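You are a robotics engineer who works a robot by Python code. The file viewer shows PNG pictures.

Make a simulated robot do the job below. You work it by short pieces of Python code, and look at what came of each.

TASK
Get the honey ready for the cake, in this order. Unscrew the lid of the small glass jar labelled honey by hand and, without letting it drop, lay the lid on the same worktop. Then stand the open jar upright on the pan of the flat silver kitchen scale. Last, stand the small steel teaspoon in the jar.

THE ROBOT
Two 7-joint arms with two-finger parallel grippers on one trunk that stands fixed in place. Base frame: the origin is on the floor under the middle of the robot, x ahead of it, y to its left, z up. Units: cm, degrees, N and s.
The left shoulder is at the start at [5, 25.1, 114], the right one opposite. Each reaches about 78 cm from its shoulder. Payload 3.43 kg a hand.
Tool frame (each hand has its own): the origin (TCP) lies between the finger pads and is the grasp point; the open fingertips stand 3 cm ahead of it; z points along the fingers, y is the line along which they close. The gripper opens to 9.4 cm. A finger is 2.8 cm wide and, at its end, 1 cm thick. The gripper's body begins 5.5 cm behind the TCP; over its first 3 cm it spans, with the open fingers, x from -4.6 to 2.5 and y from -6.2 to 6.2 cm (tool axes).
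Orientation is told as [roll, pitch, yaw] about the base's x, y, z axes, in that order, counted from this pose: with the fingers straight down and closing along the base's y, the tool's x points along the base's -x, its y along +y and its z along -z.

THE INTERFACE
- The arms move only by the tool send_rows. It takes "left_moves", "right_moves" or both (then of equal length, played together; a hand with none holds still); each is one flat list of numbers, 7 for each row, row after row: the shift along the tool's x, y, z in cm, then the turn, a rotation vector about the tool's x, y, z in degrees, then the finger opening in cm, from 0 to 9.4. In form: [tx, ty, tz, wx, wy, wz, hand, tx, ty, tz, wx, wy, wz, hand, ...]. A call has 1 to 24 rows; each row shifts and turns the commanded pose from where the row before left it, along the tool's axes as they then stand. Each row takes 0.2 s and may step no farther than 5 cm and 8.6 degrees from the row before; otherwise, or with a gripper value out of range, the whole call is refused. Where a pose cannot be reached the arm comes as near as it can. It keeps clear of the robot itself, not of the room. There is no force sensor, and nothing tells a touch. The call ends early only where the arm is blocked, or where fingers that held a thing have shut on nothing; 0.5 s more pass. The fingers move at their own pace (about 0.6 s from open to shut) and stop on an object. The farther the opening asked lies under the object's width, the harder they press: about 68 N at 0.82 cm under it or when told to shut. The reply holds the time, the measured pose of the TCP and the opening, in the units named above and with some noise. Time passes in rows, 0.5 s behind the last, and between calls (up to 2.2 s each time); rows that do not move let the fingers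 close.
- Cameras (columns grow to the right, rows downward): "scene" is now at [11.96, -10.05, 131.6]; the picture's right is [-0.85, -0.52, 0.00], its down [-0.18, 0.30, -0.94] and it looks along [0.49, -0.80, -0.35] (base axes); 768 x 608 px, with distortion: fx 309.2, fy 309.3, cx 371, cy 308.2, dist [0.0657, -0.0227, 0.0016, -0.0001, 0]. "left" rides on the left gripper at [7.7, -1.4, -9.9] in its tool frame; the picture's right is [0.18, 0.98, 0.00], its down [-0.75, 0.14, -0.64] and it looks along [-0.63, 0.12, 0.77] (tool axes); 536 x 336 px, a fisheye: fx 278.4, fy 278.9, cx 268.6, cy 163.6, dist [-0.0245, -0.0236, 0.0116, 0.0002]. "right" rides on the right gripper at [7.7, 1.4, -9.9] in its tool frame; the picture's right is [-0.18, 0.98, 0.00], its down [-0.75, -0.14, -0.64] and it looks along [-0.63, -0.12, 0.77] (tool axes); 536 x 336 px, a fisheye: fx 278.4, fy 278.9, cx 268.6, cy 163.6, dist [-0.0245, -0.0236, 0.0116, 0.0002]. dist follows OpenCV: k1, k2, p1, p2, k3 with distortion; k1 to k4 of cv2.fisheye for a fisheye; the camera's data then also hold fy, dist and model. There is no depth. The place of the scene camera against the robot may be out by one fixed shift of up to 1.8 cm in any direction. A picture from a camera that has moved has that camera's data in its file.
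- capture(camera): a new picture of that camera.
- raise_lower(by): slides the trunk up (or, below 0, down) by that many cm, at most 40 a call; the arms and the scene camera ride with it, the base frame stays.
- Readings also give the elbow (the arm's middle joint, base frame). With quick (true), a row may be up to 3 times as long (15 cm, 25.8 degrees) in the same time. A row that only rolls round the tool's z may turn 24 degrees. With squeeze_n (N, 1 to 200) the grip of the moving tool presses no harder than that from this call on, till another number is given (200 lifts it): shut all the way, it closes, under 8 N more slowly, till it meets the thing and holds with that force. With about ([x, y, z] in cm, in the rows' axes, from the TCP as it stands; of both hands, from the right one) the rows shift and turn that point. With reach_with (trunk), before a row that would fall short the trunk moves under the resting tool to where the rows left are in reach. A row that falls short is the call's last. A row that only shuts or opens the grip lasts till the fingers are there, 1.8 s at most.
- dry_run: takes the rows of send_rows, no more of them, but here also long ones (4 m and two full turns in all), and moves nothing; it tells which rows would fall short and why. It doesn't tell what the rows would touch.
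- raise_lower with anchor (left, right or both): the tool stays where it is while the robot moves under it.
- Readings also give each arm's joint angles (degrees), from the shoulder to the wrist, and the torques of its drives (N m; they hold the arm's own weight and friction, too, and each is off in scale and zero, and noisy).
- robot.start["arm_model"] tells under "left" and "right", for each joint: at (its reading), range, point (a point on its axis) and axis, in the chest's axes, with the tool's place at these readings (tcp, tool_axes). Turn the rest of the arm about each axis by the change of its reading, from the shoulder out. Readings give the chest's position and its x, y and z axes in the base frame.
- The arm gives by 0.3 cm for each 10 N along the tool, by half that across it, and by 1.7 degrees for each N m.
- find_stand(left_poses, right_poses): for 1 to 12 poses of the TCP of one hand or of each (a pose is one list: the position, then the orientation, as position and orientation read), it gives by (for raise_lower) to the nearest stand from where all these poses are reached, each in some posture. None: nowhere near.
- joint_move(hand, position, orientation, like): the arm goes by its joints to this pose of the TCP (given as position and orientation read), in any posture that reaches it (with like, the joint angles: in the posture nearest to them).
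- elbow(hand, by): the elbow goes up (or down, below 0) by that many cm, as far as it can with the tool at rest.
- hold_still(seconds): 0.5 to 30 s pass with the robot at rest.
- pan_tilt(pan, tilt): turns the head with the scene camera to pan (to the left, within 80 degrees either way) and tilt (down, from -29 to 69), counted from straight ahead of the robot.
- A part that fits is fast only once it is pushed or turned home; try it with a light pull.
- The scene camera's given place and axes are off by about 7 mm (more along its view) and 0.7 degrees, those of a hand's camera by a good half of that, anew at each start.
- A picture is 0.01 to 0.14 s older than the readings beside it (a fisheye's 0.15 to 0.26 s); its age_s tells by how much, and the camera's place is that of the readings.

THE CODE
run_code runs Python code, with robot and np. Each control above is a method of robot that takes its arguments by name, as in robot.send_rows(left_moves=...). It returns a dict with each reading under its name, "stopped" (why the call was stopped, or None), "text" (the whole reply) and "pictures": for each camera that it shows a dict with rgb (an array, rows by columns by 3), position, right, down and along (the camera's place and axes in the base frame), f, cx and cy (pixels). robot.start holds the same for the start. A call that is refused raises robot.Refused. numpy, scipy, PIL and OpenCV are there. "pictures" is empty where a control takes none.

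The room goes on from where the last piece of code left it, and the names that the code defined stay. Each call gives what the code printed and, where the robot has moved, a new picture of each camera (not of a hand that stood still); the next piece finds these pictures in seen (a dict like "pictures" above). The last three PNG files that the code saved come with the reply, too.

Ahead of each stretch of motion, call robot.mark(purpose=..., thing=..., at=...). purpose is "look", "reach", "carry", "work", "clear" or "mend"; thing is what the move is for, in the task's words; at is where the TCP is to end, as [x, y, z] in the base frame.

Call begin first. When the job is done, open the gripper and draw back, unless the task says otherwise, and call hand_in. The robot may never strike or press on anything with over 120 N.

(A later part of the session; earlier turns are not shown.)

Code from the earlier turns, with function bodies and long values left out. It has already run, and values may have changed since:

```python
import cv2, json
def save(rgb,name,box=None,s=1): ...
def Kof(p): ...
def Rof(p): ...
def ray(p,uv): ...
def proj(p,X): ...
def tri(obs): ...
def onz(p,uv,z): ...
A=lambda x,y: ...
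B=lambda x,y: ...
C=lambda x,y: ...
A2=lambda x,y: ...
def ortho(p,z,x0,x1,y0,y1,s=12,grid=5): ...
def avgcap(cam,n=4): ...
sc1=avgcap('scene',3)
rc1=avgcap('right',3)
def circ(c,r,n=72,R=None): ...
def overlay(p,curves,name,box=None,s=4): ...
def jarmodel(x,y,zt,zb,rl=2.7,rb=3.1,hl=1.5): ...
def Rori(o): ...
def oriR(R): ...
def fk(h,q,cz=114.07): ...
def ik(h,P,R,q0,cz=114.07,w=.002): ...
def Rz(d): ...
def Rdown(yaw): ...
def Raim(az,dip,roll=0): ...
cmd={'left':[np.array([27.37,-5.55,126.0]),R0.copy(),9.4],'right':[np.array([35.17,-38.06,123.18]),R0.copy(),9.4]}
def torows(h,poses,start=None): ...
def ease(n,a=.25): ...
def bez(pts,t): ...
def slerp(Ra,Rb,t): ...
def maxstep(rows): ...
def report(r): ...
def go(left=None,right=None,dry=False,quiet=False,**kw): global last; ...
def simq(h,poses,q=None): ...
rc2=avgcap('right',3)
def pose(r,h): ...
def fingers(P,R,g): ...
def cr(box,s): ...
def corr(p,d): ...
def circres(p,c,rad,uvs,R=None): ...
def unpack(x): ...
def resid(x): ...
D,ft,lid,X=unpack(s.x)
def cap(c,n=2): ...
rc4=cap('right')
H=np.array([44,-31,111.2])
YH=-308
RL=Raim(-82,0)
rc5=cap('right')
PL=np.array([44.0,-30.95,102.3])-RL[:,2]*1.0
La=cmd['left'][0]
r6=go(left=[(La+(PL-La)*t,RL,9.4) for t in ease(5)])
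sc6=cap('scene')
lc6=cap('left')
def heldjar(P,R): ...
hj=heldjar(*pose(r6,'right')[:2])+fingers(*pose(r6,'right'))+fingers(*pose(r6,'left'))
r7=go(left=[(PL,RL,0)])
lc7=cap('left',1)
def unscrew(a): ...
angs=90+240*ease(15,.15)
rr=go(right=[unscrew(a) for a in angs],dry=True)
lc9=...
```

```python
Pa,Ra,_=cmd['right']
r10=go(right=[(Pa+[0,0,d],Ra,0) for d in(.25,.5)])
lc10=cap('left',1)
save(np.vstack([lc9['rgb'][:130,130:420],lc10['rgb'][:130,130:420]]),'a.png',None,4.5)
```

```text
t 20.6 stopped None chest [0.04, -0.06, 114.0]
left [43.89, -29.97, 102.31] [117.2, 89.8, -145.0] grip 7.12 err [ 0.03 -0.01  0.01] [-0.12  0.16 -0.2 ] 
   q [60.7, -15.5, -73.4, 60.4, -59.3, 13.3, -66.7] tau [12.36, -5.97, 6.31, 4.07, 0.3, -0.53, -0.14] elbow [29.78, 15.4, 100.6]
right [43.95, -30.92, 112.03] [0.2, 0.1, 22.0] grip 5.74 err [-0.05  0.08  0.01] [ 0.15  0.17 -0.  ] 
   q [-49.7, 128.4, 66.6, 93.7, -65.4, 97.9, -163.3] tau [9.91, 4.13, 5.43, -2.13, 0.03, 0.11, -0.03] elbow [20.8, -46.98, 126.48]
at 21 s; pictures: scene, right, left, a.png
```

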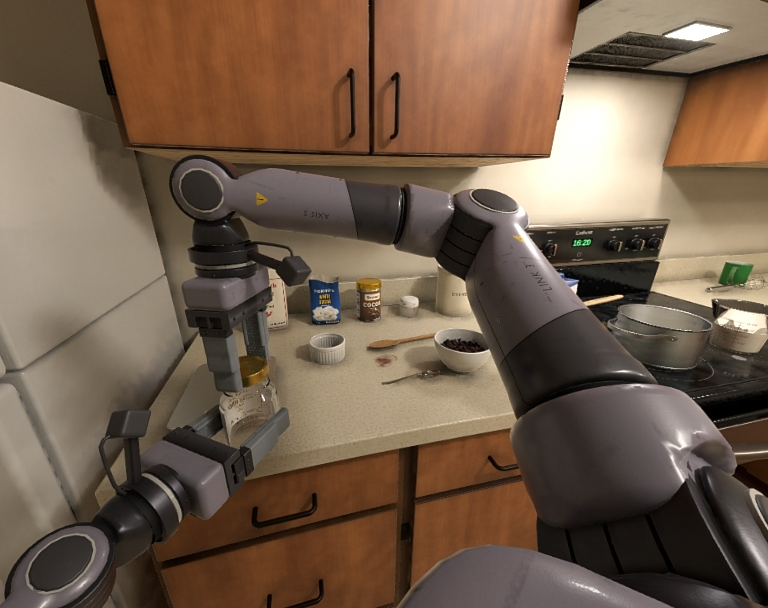

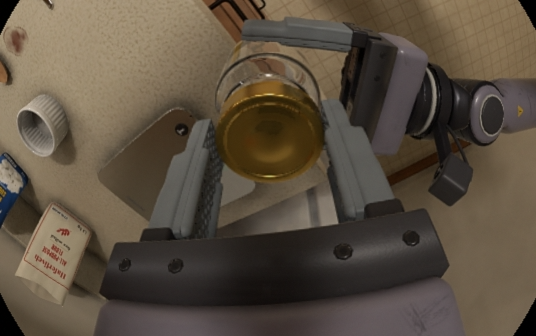

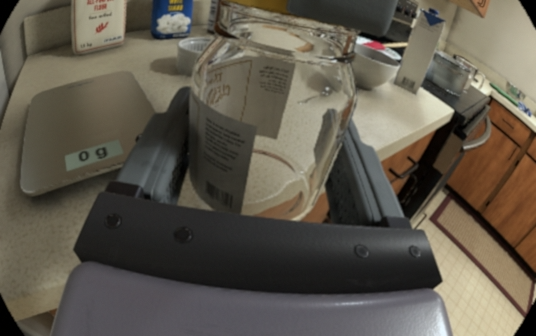

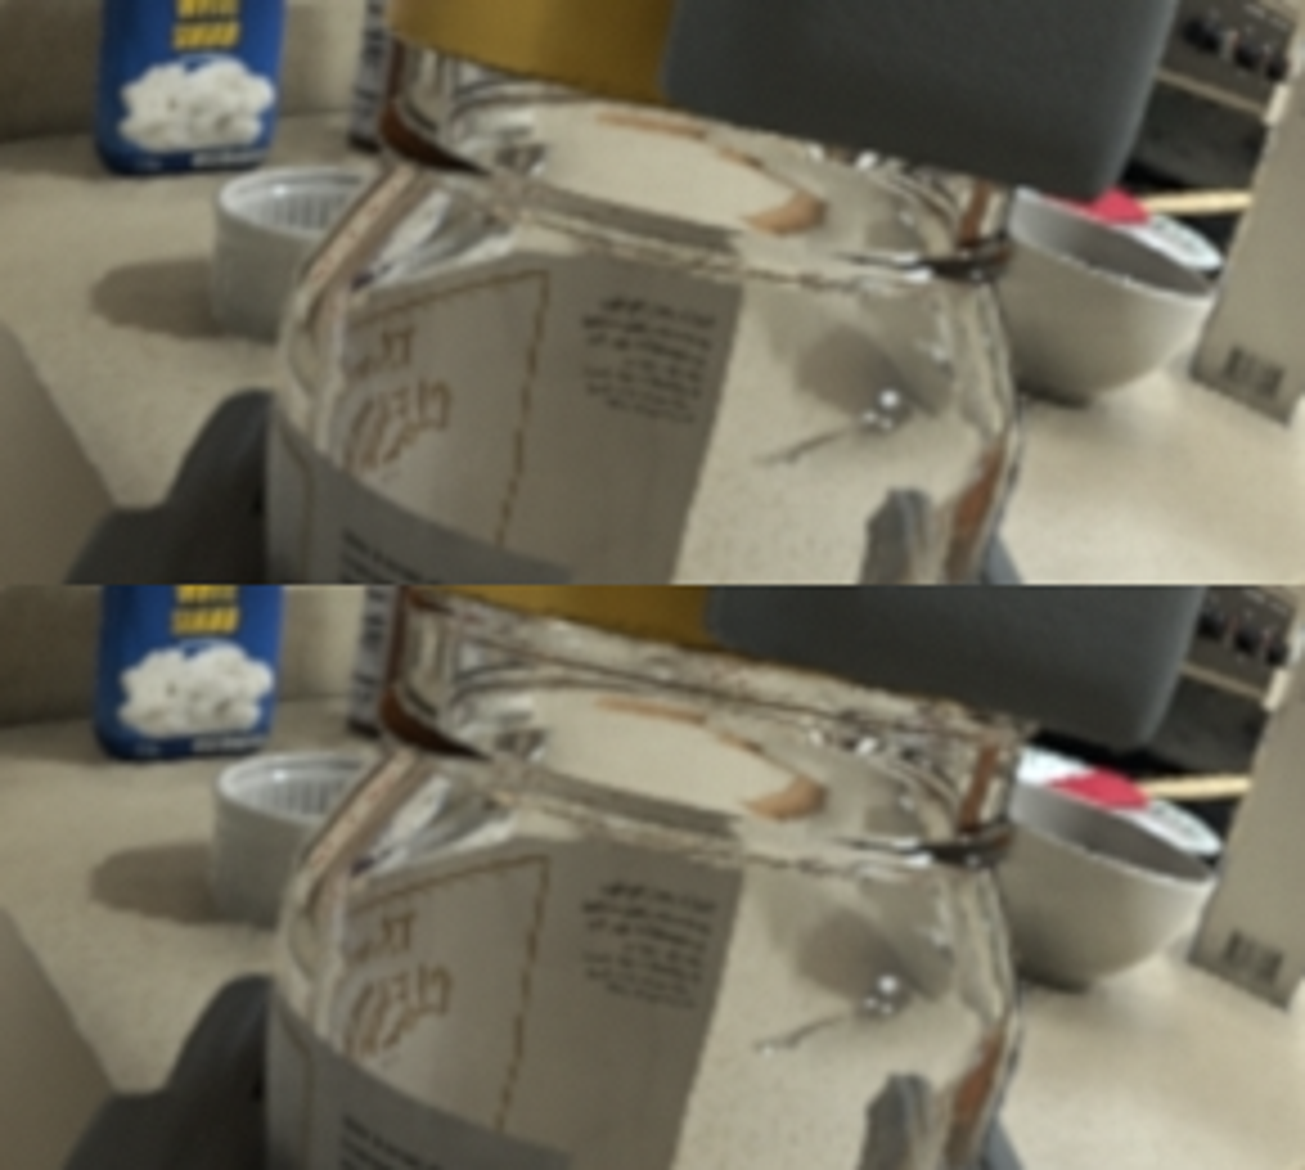

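```python
from scipy.interpolate import PchipInterpolator
def spl(pts,ts=None):
    pts=np.array(pts,float)
    if ts is None:
        ts=np.r_[0,np.cumsum(np.linalg.norm(np.diff(pts,axis=0),axis=1))];ts/=ts[-1]
    return PchipInterpolator(ts,pts)
Pa,Ra,_=cmd['right'];LP=np.array([45,-50.5,95.6])
f=spl([[*Pa,22],[44,-31,114.2,20],[44.2,-36,115,-15],[44.7,-46,110.5,-70],[45,-50.2,102,-115],[*LP,-125]],[0,.13,.35,.6,.82,1])
path=[(v[:3],Rdown(v[3]),0) for v in f(np.arange(1,25)/24)]
print(maxstep(torows('right',path)))
yw=np.r_[[22,22],22-147*ease(21,.12),-125]
path=[(p,Rdown(y),0) for (p,_,_),y in zip(path,yw)]
rr=go(right=path,dry=True)
if 'every row is in reach' in rr['text']:
    robot.mark(purpose='carry',thing='lid of the honey jar, onto the worktop',at=[45,-50.5,94.7])
    r11=go(right=path)
    rc11=cap('right');sc11=cap('scene');lc11=cap('left')
    P,R,g=pose(r11,'right');m=heldjar(P,R)[:2]+[circ((P[0],P[1],91.7),2.9)]
    c=proj(sc11,P).astype(int);overlay(sc11,m,'a.png',(c[0]-50,c[1]-30,c[0]+50,c[1]+50),10)
```

```text
(24, np.float64(2.12), np.float64(10.03))
{'right_moves': (24, np.float64(2.12), np.float64(7.66))}
every row is in reach
t 25.8 stopped None chest [0.03, -0.05, 113.97]
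left [43.89, -29.96, 102.31] [116.3, 89.8, -145.9] grip 7.12 err [ 0.03 -0.    0.01] [-0.11  0.17 -0.2 ] 
   q [60.8, -15.4, -73.5, 60.4, -59.3, 13.3, -66.5] tau [12.18, -5.15, 6.4, 4.07, 0.22, -0.51, -0.11] elbow [29.78, 15.4, 100.6]
right [45.04, -50.46, 95.6] [-0.1, -0.3, -125.0] grip 5.74 err [0.04 0.04 0.  ] [-0.19  0.25 -0.  ] 
   q [-52.9, 115.1, 37.9, 80.2, -71.8, 76.2, -48.9] tau [9.15, 5.89, 5.53, -1.64, 0.01, -0.04, -0.04] elbow [17.02, -51.4, 121.05]
at 26 s; pictures: scene, right, a.png
```

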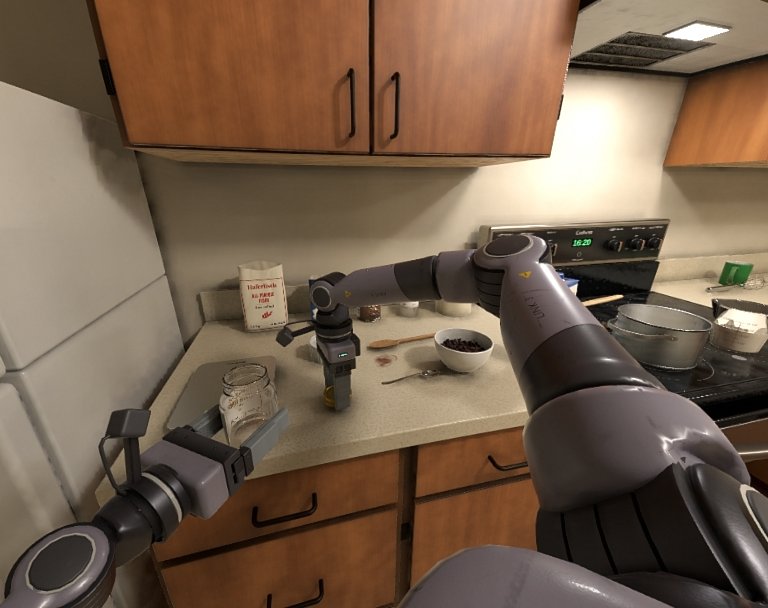

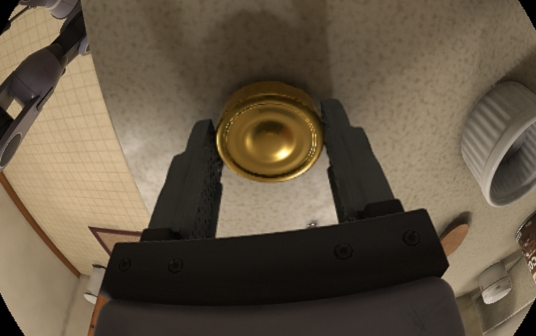

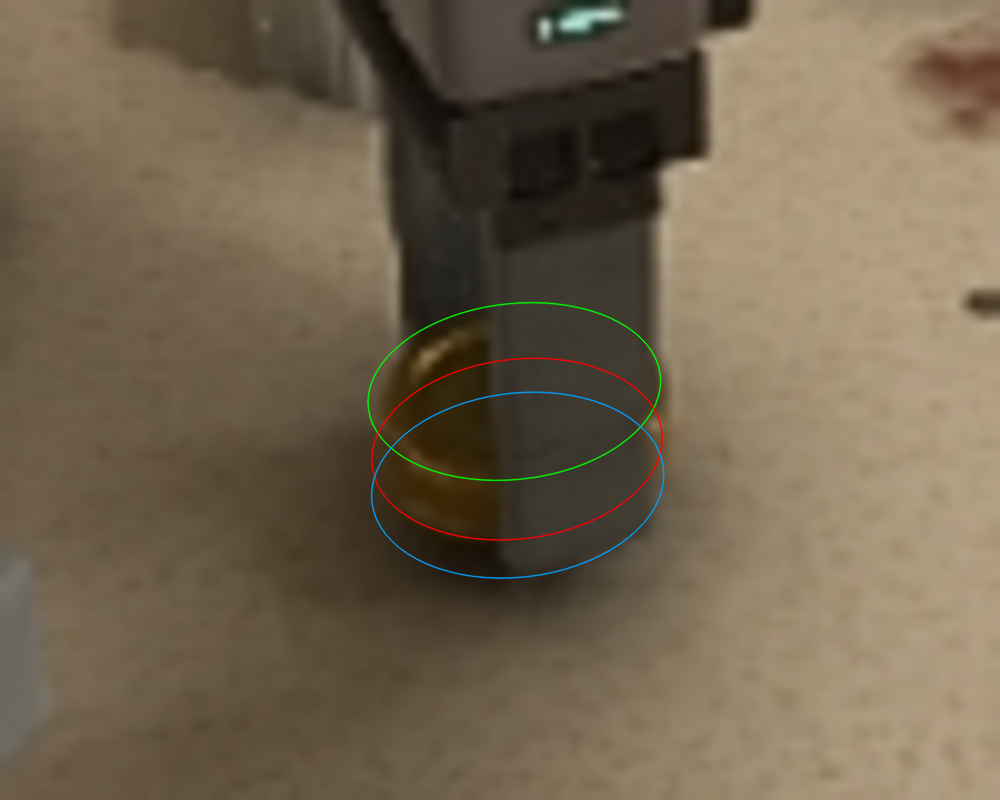

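```python
def hp(im):
    g=im.astype(np.float32).mean(2);a=cv2.GaussianBlur(g,(0,0),1.2);b=cv2.GaussianBlur(g,(0,0),5);return np.clip((a-b)/(b+10),-.03,.03)
def sweep(pa,pb,box,zs,s=20,m=1.0):
    x0,x1,y0,y1=box
    for z in zs:
        a=hp(ortho(pa,z,x0,x1,y0,y1,s,0));b=hp(ortho(pb,z,x0-m,x1+m,y0-m,y1+m,s,0))
        c=cv2.matchTemplate(b,a,cv2.TM_CCOEFF_NORMED);j,i=np.unravel_index(c.argmax(),c.shape)
        print(round(z,2),round(float(c.max()),3),round(i/s-m,2),round(-(j/s-m),2))
rc2c=corr(rc2,D['right'])
save(np.hstack([ortho(p,91.7,32,60,-66,-38,16) for p in(rc11,rc2c,rc4)]),'a.png')
zs=np.arange(91,92.7,.2)
sweep(rc11,rc2c,(42,46,-46,-42),zs);print();sweep(rc11,rc2c,(43,49,-63,-57),zs);print();sweep(rc4,rc2c,(37,47,-72,-63),zs)
```

```text
91.0 0.348 0.4 0.1
91.2 0.354 0.3 0.05
91.4 0.361 0.25 -0.0
91.6 0.372 0.15 -0.05
91.8 0.36 0.1 -0.1
92.0 0.36 0.0 -0.15
92.2 0.351 -0.1 -0.2
92.4 0.336 -0.15 -0.25
92.6 0.33 -0.25 -0.25

91.0 0.117 0.15 -0.5
91.2 0.108 0.15 -0.4
91.4 0.093 0.1 -0.5
91.6 0.087 0.05 -0.6
91.8 0.082 0.05 -0.8
92.0 0.09 0.1 -0.25
92.2 0.103 0.0 -0.4
92.4 0.098 -0.05 -0.6
92.6 0.094 -0.1 -0.8

91.0 0.708 -0.15 -0.15
91.2 0.725 -0.2 -0.2
91.4 0.74 -0.2 -0.2
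91.6 0.736 -0.2 -0.2
91.8 0.756 -0.25 -0.25
92.0 0.757 -0.25 -0.25
92.2 0.758 -0.25 -0.3
92.4 0.766 -0.3 -0.3
92.6 0.767 -0.3 -0.35
at 26 s; pictures: a.png
```

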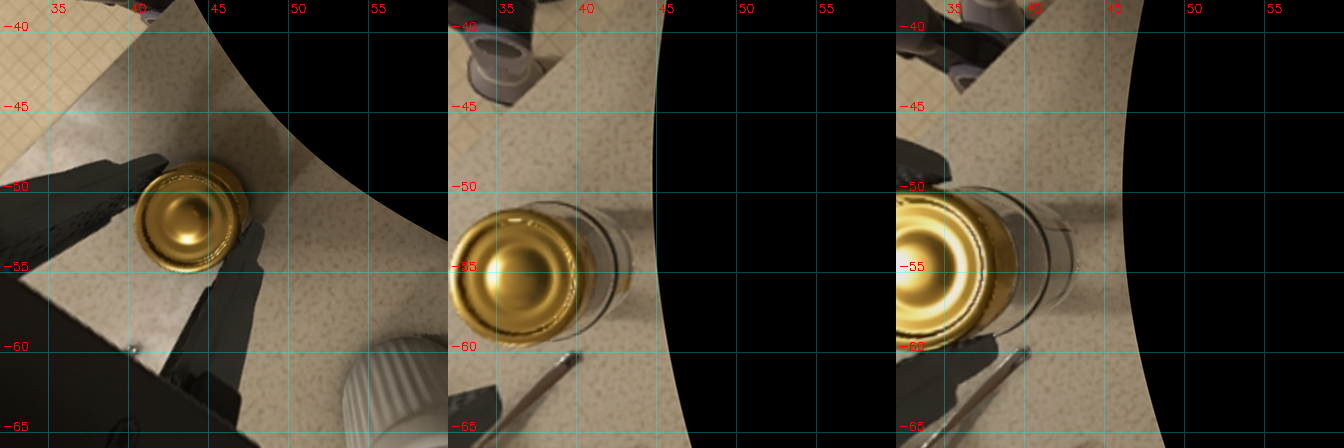

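```python
Ra=cmd['right'][1]
r12=go(right=[([45,-50.5,z],Ra,0) for z in(95.15,94.8,94.55)])
rc12=cap('right');sc12=cap('scene')
P,R,g=pose(r12,'right');m=heldjar(P,R)[:2]
overlay(sc12,m,'a.png',(c[0]-50,c[1]-30,c[0]+50,c[1]+50),10)
```

```text
t 26.8 stopped None chest [0.05, -0.11, 114.09]
left [43.87, -29.95, 102.31] [120.3, 89.8, -141.8] grip 7.12 err [0.01 0.01 0.01] [-0.12  0.16 -0.1 ] 
   q [60.6, -15.5, -73.4, 60.4, -59.3, 13.3, -66.7] tau [12.15, -5.65, 6.34, 4.01, 0.28, -0.56, -0.11] elbow [29.9, 15.38, 100.92]
right [44.97, -50.42, 94.84] [-0.1, -0.3, -124.9] grip 5.74 err [-0.03  0.08  0.29] [-0.19  0.25  0.1 ] 
   q [-52.7, 116.0, 35.2, 80.3, -70.6, 73.7, -49.1] tau [8.12, 6.22, 4.56, -1.89, 0.06, -0.07, -0.07] elbow [17.19, -51.35, 121.25]
at 27 s; pictures: scene, right, left, a.png
```

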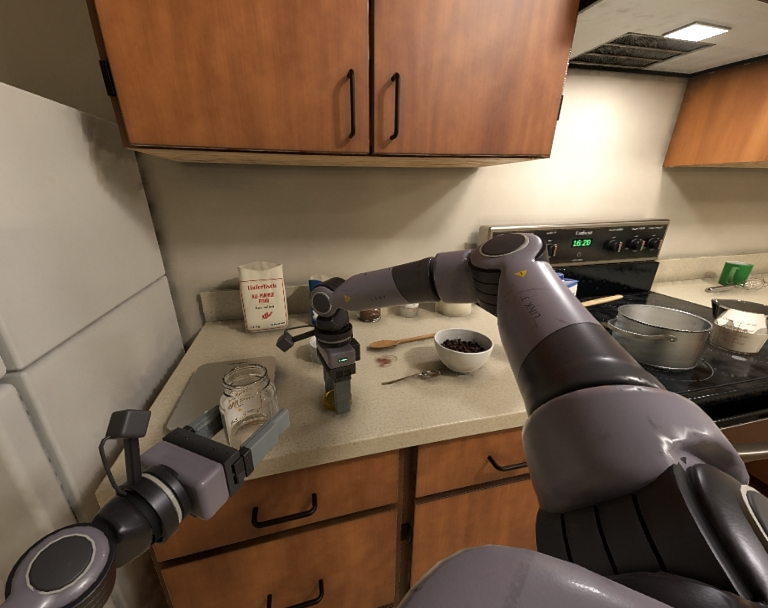

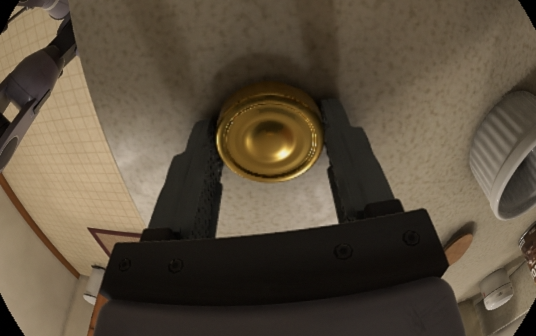

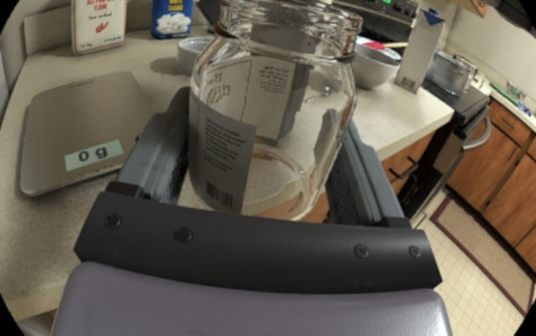

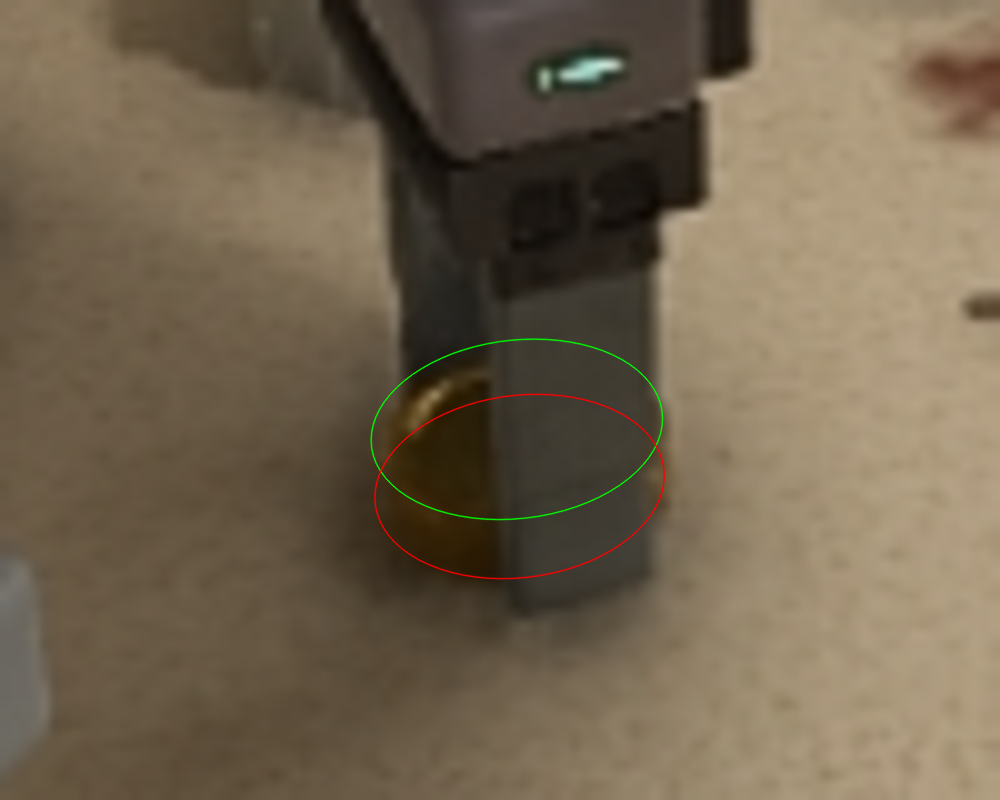

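```python
from scipy.spatial import cKDTree
ZT=91.8
def boxpts(x,y,z,s=.5):
    g=[np.linspace(a,b,max(2,int(abs(b-a)/s)+1)) for a,b in(x,y,z)]
    return np.stack(np.meshgrid(*g),-1).reshape(-1,3)
def handpts(P,R,g,h='right'):
    sy=1 if h=='right' else -1;o=[]
    for s in(1,-1):
        o+=[boxpts((-1.4,1.4),(s*g/2,s*(g/2+1)),(.7,3)),boxpts((-1.55,1.55),(s*g/2,s*(g/2+1.5)),(-5.5,.7))]
    o+=[boxpts((-2.5,2.5),(-6.2,6.2),(-11,-5.5),1),boxpts((-4.6,-2.5),(-2.5,2.5),(-10,-6),1),boxpts((6.3,11),(sy*1.4-2.2,sy*1.4+2.2),(-13.5,-8.5),1),boxpts((-3.8,3.8),(-3.8,3.8),(-23,-11),1.5)]
    return np.array(P)+np.vstack(o)@R.T
def jarpts(b): return np.vstack([circ(np.array(b)+[0,0,z],np.interp(z,[0,.5,6,7.5,9.5],[3,3.56,3.56,2.75,2.75]),40) for z in np.arange(0,9.6,.5)])
JB=np.array([44.03,-30.95,99.8])
RJ=Raim(8,55);PJ=JB+[0,0,4.9]-RJ[:,2]*1.0
Pa,Ra,_=cmd['right']
pre=PJ-RJ[:,2]*7
f=spl([Pa,[45,-50.5,98],[42,-48,107],[37.7,-40,113.8],[37.6,-33.3,113.9],pre])
ts=ease(17,.15)
path=[(f(t),slerp(Ra,RJ,np.clip((t-.08)/.77,0,1)),7.6+1.2*np.clip(t*2,0,1)) for t in ts]
fin=[(pre+(PJ-pre)*t,RJ,8.8) for t in ease(5)]
tj=cKDTree(jarpts(JB));tl=cKDTree(handpts(*pose(r12,'left'),'left'))
print(np.array([[tj.query(handpts(*p))[0].min(),tl.query(handpts(*p))[0].min()] for p in path+fin]).T)
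print(simq('right',path+fin)[::3])
rr=go(right=path+fin,dry=True)
jm2=[circ(JB+[0,0,9.5],2.65),circ(JB+[0,0,5.9],3.56),circ(JB+[0,0,.5],3.56)]
overlay(sc12,jm2,'a.png',(190,345,310,465),8);overlay(lc11,jm2,'b.png',(130,0,420,230),4)
```

```text
[[ 8.51  8.51  9.3   9.95 10.09  9.21  8.34  7.24  6.53  5.56  4.68  3.78  3.28  3.38  3.4   2.34  2.    1.81  1.3   0.85  0.84  0.84]
 [ 8.93  9.13 10.48 11.3  10.7   9.7   8.84  7.87  7.4   7.52  7.65  7.37  6.89  6.74  5.62  4.22  3.38  2.69  1.57  1.12  0.63  0.63]]
[[-51.84 115.86  35.37  80.22 -70.61  74.4  -49.29   0.    17.02 -51.39 121.47]
 [-40.59 110.97  36.66  84.33 -71.61  80.55 -41.02   0.    13.87 -52.47 121.98]
 [-26.31 100.8   40.1   96.23 -76.49  87.27 -22.34   0.     9.4  -54.1  119.54]
 [-16.69  93.58  46.44 110.71 -79.21  92.6    1.2    0.     7.26 -54.72 116.85]
 [-14.86  94.45  48.37 125.27 -82.79  85.9   28.44   0.     7.25 -54.66 117.41]
 [-19.7  102.4   46.74 130.8  -86.96  75.51  43.17   0.     8.92 -53.86 120.98]
 [-25.3  105.11  43.92 129.96 -92.22  68.59  45.25   0.    10.18 -53.48 121.69]
 [-32.54 109.07  41.35 127.53 -98.25  60.46  48.09   0.    12.16 -52.81 122.53]]
{'right_moves': (22, np.float64(2.64), np.float64(4.97))}
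every row is in reach
at 27 s; pictures: scene, a.png, b.png
```

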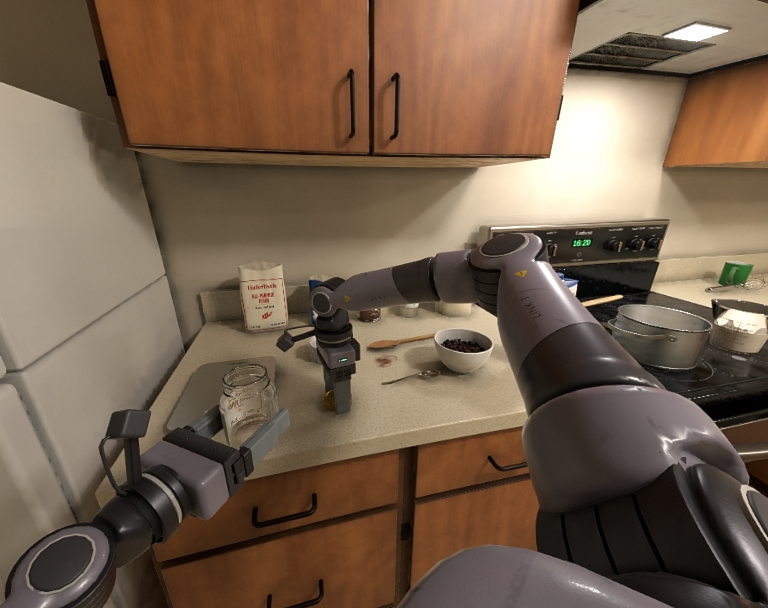

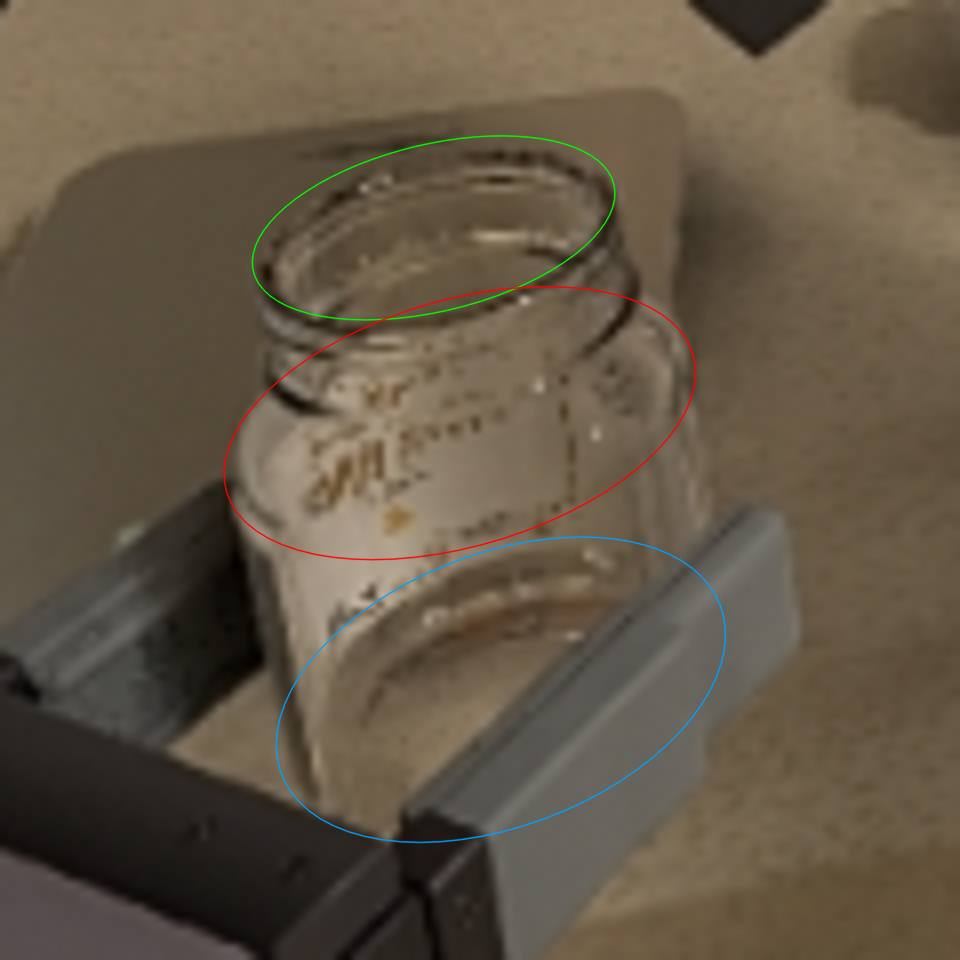

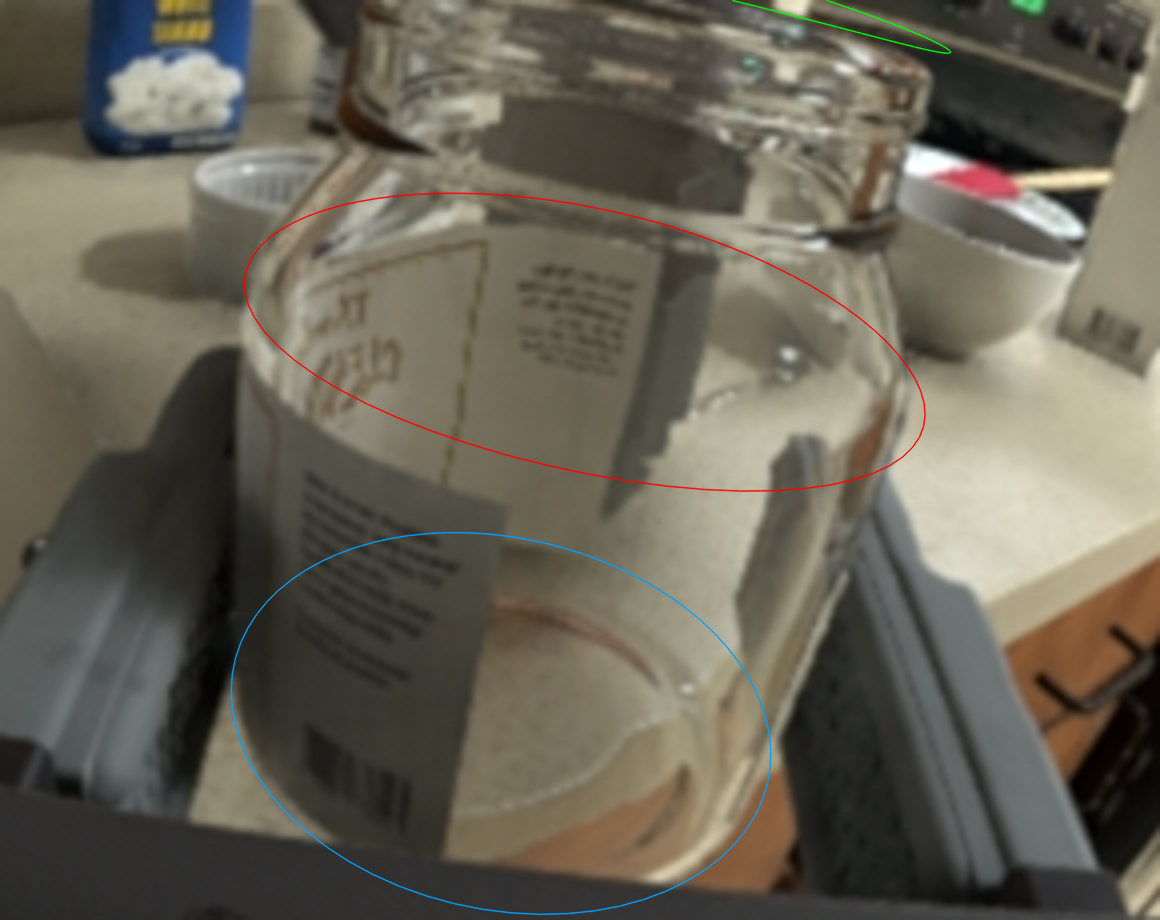

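```python
robot.mark(purpose='clear',thing='lid of the honey jar',at=[45,-50.5,94.8])
Pb=np.array([45,-50.5,94.77])
r13=go(right=[(Pb,Ra,0),(Pb,Ra,8.5)])
if r13['right_grip_width']>7.5:
    f=spl([Pb,[45,-50.5,98],[42,-48,107],[37.7,-40,113.8],[37.6,-33.3,113.9],pre])
    path=[(f(t),slerp(Ra,RJ,np.clip((t-.08)/.77,0,1)),8.5) for t in ease(15,.15)]
    robot.mark(purpose='reach',thing='open honey jar',at=list(PJ))
    r14=go(right=path)
    rc14=cap('right');sc14=cap('scene')
    jm2=[circ(JB+[0,0,9.2],2.6),circ(JB+[0,0,5.9],3.56),circ(JB+[0,0,.5],3.56)]
    overlay(rc14,jm2+fingers(PJ,RJ,8.5),'a.png',(100,0,440,230),4)
```

```text
t 27.7 stopped None chest [0.07, -0.12, 114.08]
left [43.88, -29.97, 102.31] [114.7, 89.8, -147.4] grip 7.12 err [ 0.02 -0.01  0.01] [-0.11  0.17 -0.1 ] 
   q [60.7, -15.5, -73.4, 60.4, -59.3, 13.3, -66.7] tau [12.82, -5.6, 6.56, 4.25, 0.29, -0.56, -0.06] elbow [29.9, 15.38, 100.92]
right [44.83, -50.48, 94.69] [-0.1, 0.3, -125.1] grip 8.44 err [-0.17  0.02 -0.08] [ 0.3  -0.09 -0.1 ] 
   q [-52.5, 115.7, 35.2, 80.4, -70.6, 73.5, -49.3] tau [8.98, 6.49, 5.62, -1.71, 0.04, 0.05, 0.0] elbow [16.88, -51.54, 121.24]
t 31.2 stopped None chest [0.06, -0.12, 114.04]
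left [43.87, -29.96, 102.32] [117.7, 89.9, -144.5] grip 7.12 err [ 0.01 -0.    0.02] [-0.06  0.08 -0.2 ] 
   q [60.8, -15.4, -73.5, 60.4, -59.3, 13.3, -66.6] tau [12.16, -5.09, 6.51, 4.25, 0.26, -0.55, -0.13] elbow [30.08, 15.33, 100.78]
right [39.45, -31.55, 111.26] [0.0, 34.8, -172.0] grip 8.44 err [-0.04  0.04  0.01] [-0.03  0.2  -0.  ] 
   q [-17.9, 104.1, 42.5, 130.7, -87.5, 72.7, 43.7] tau [5.74, 7.07, 5.09, -1.98, -0.47, -0.48, 0.08] elbow [9.18, -53.38, 121.6]
at 31 s; pictures: scene, right, a.png
```

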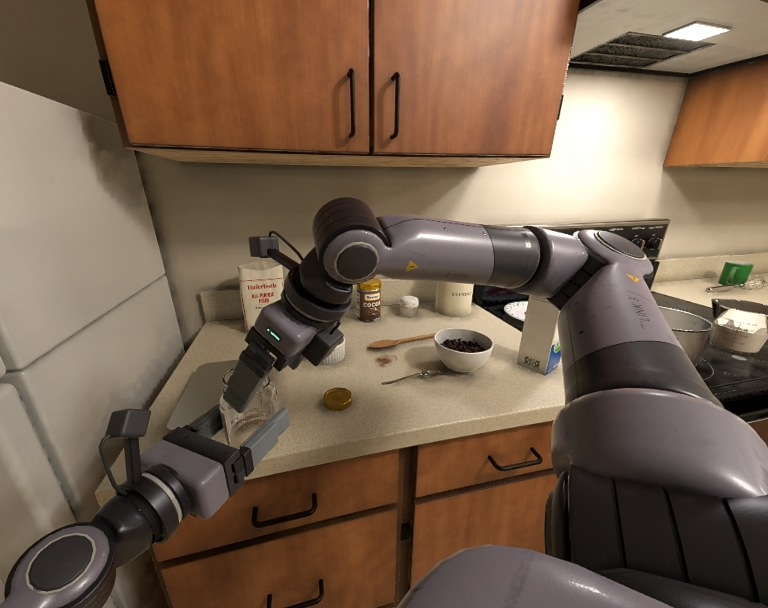

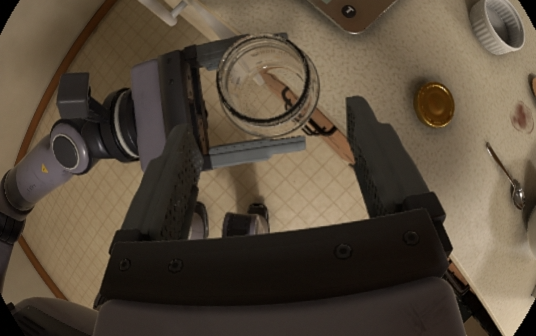

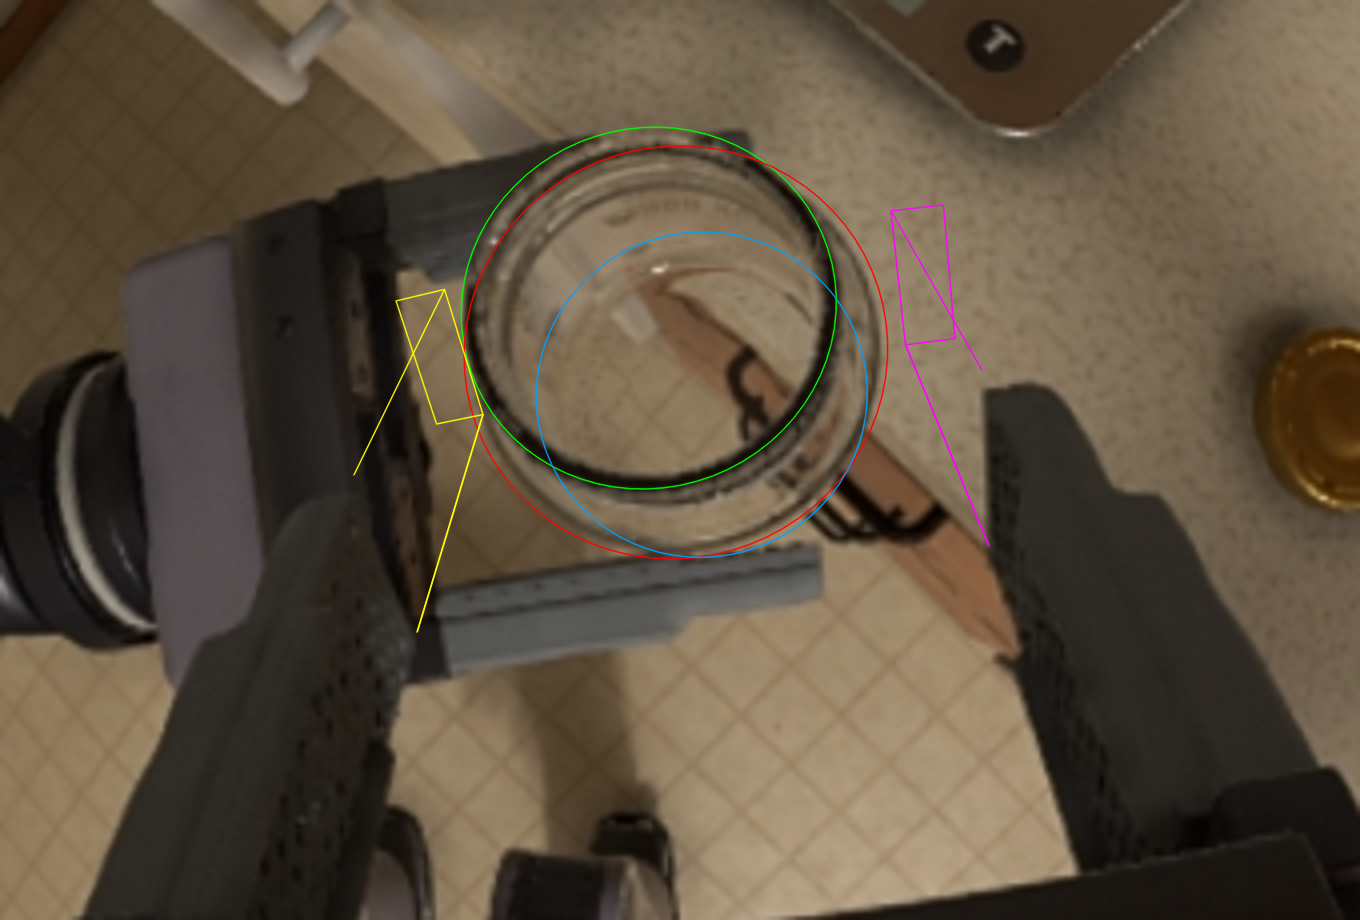

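```python
r15=go(right=[(pre+(PJ-pre)*t,RJ,8.5) for t in ease(5)])
if not r15['stopped'] and np.linalg.norm(np.array(r15['right_position'])-PJ)<.4:
    r16=go(right=[(PJ,RJ,0)])
rc16=cap('right');sc16=cap('scene');lc16=cap('left')
overlay(sc16,jm2,'a.png',(170,320,330,480),7)
save(rc5['rgb'],'b.png',(20,40,220,200),6)
save(lc11['rgb'],'c.png',(0,50,200,210),6)
```

```text
t 32.7 stopped None chest [0.07, -0.12, 114.04]
left [43.88, -29.96, 102.32] [117.5, 89.9, -144.7] grip 7.12 err [ 0.02 -0.    0.02] [-0.06  0.08 -0.2 ] 
   q [60.8, -15.4, -73.4, 60.4, -59.3, 13.3, -66.6] tau [11.92, -5.51, 6.67, 4.33, 0.23, -0.58, -0.13] elbow [30.08, 15.33, 100.78]
right [43.45, -31.06, 105.54] [-0.1, 35.0, -171.9] grip 8.44 err [-0.01 -0.03  0.02] [0.08 0.01 0.16] 
   q [-28.9, 110.3, 37.3, 127.6, -97.2, 58.9, 48.1] tau [6.38, 6.35, 5.53, -1.69, -0.52, -0.45, 0.03] elbow [12.04, -52.46, 123.34]
t 33.8 stopped None chest [0.07, -0.12, 114.04]
left [43.9, -29.96, 102.29] [103.9, 89.8, -158.3] grip 7.12 err [ 0.04 -0.   -0.01] [-0.07  0.19 -0.2 ] 
   q [60.8, -15.5, -73.5, 60.4, -59.3, 13.3, -66.5] tau [12.36, -5.84, 6.2, 4.32, 0.27, -0.6, -0.13] elbow [30.08, 15.33, 100.78]
right [43.41, -31.04, 105.43] [-0.1, 35.0, -171.9] grip 6.93 err [-0.05 -0.01 -0.09] [0.08 0.01 0.16] 
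   q [-29.1, 110.4, 37.3, 127.5, -97.3, 58.8, 48.1] tau [6.67, 5.88, 5.43, -1.75, -0.45, -0.26, 0.03] elbow [11.92, -52.46, 123.22]
at 34 s; pictures: scene, right, left, a.png, b.png, c.png
```

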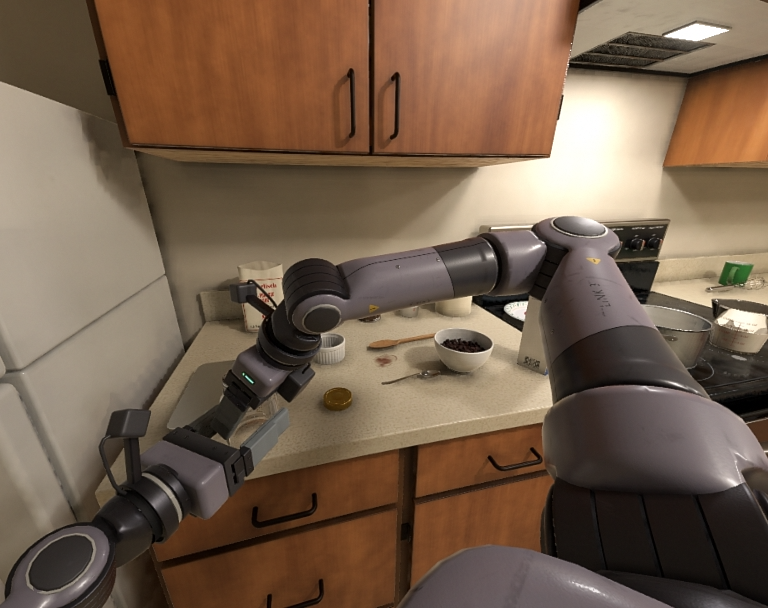

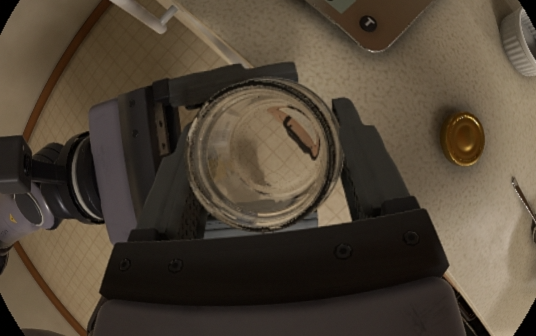

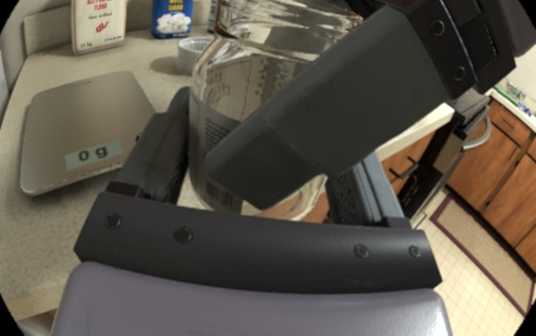

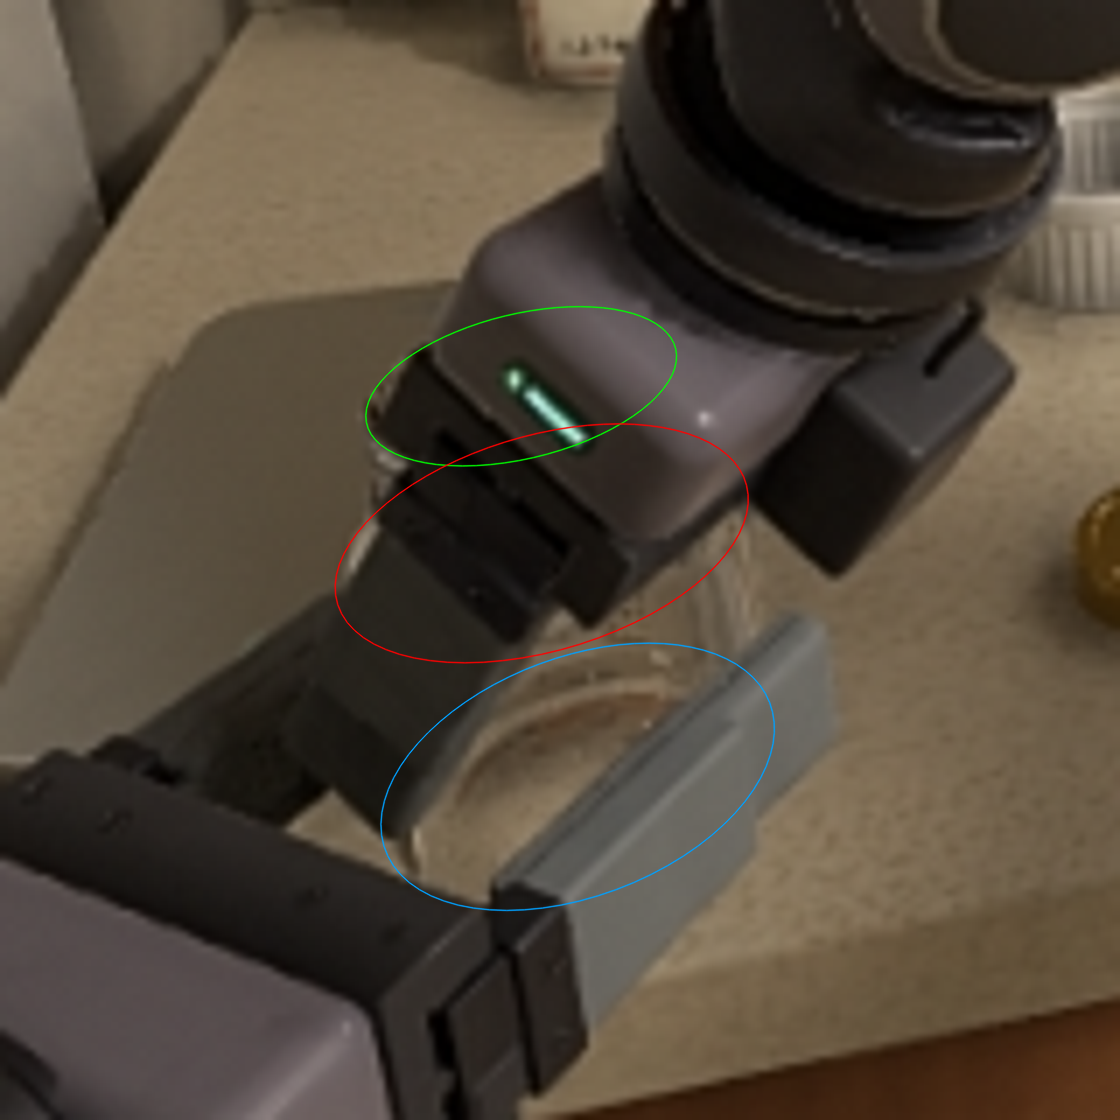

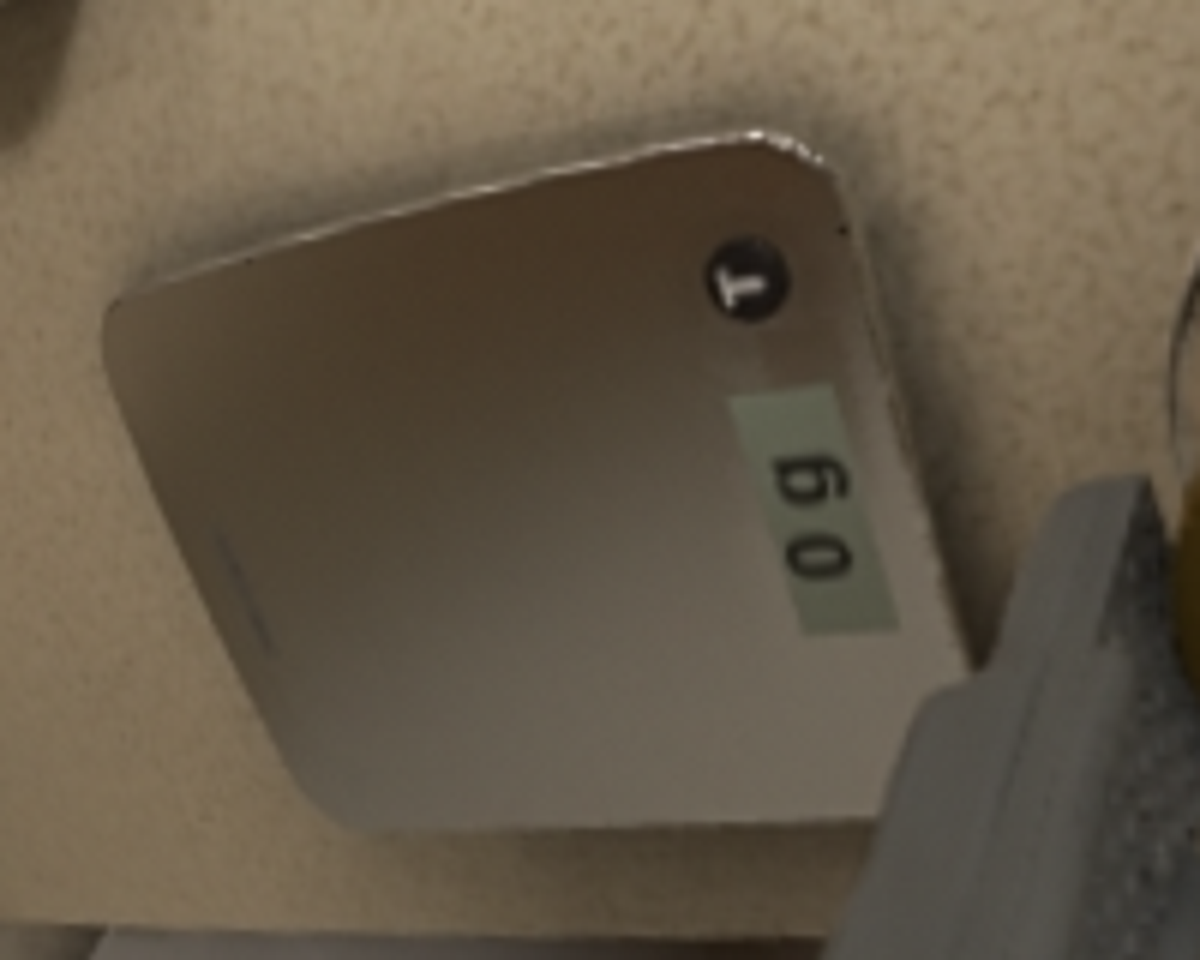

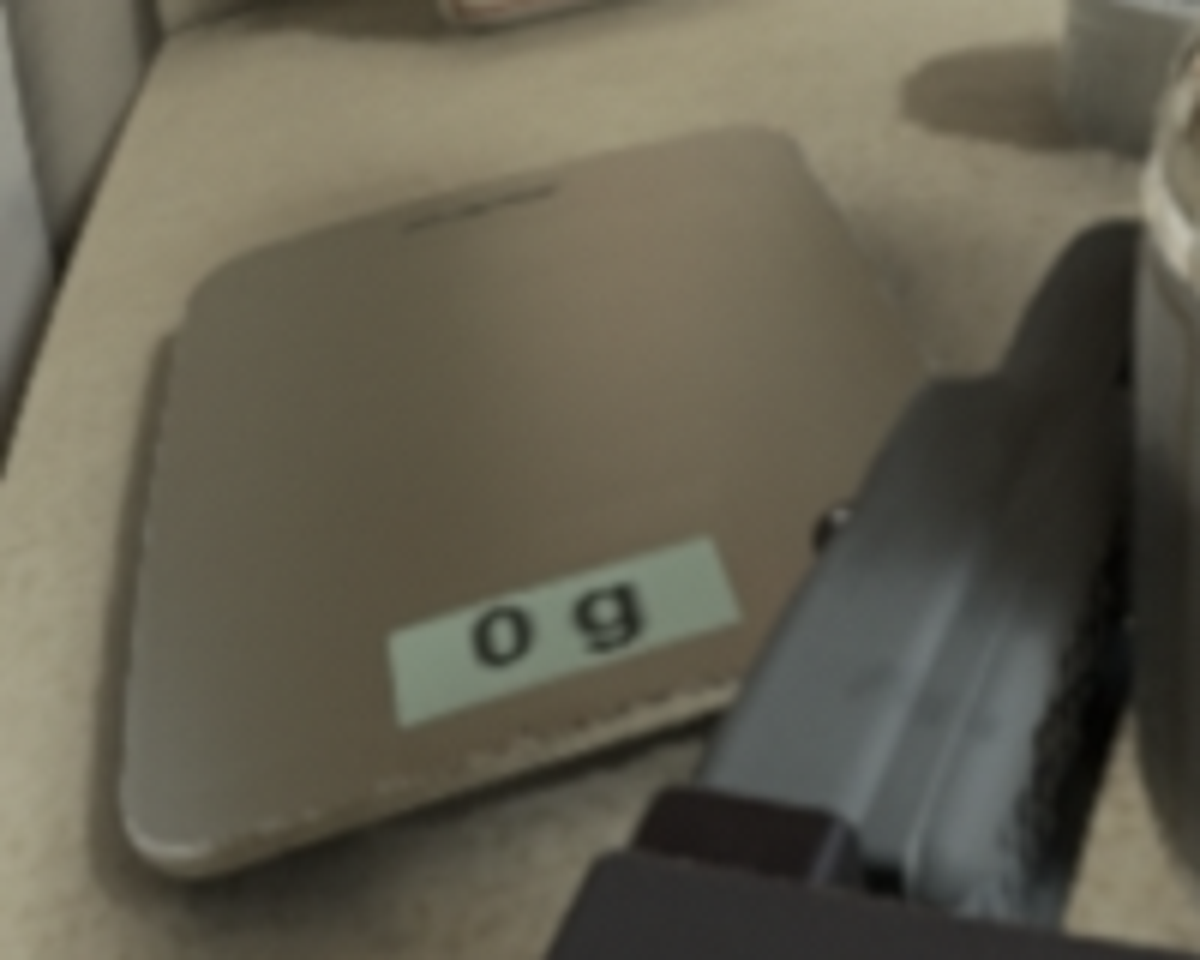

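```python
b5=cr((20,40),6);c11=cr((0,50),6);sc1c=corr(sc1,D['scene']);rc1c=corr(rc1,D['right'])
for a,b,c_ in[((728,397),(711,537),(806,375)),((831,385),(743,619),(796,416)),((803,635),(389,634),(624,404)),((899,629),(401,729),(609,452))]:
    print(tri([(rc5,b5(*a)),(lc11,c11(*b))]),tri([(rc5,b5(*a)),(lc11,c11(*b)),(sc1c,A2(*c_))]))
print(tri([(rc5,b5(745,283)),(rc14,cr((100,0),4)(997,43)),(rc16,(368,23)),(sc1c,A2(872,381))]))
save(np.hstack([ortho(p,93.4,48,84,-60,-24,16) for p in(rc5,sc1c)]),'a.png')
```

```text
(array([ 58.38, -38.55,  93.56]), [0.09, 0.09]) (array([ 58.37, -38.62,  93.49]), [0.16, 0.03, 0.14])
(array([ 56.7 , -36.86,  93.6 ]), [0.11, 0.11]) (array([ 56.68, -36.94,  93.53]), [0.18, 0.06, 0.15])
(array([ 62.74, -34.47,  93.42]), [0.07, 0.07]) (array([ 62.75, -34.48,  93.36]), [0.1, 0.04, 0.06])
(array([ 61.1 , -32.8 ,  93.37]), [0.12, 0.12]) (array([ 61.12, -32.83,  93.23]), [0.19, 0.06, 0.15])
(array([ 55.57, -39.35,  93.86]), [0.23, 0.05, 0.13, 0.15])
at 34 s; pictures: a.png
```

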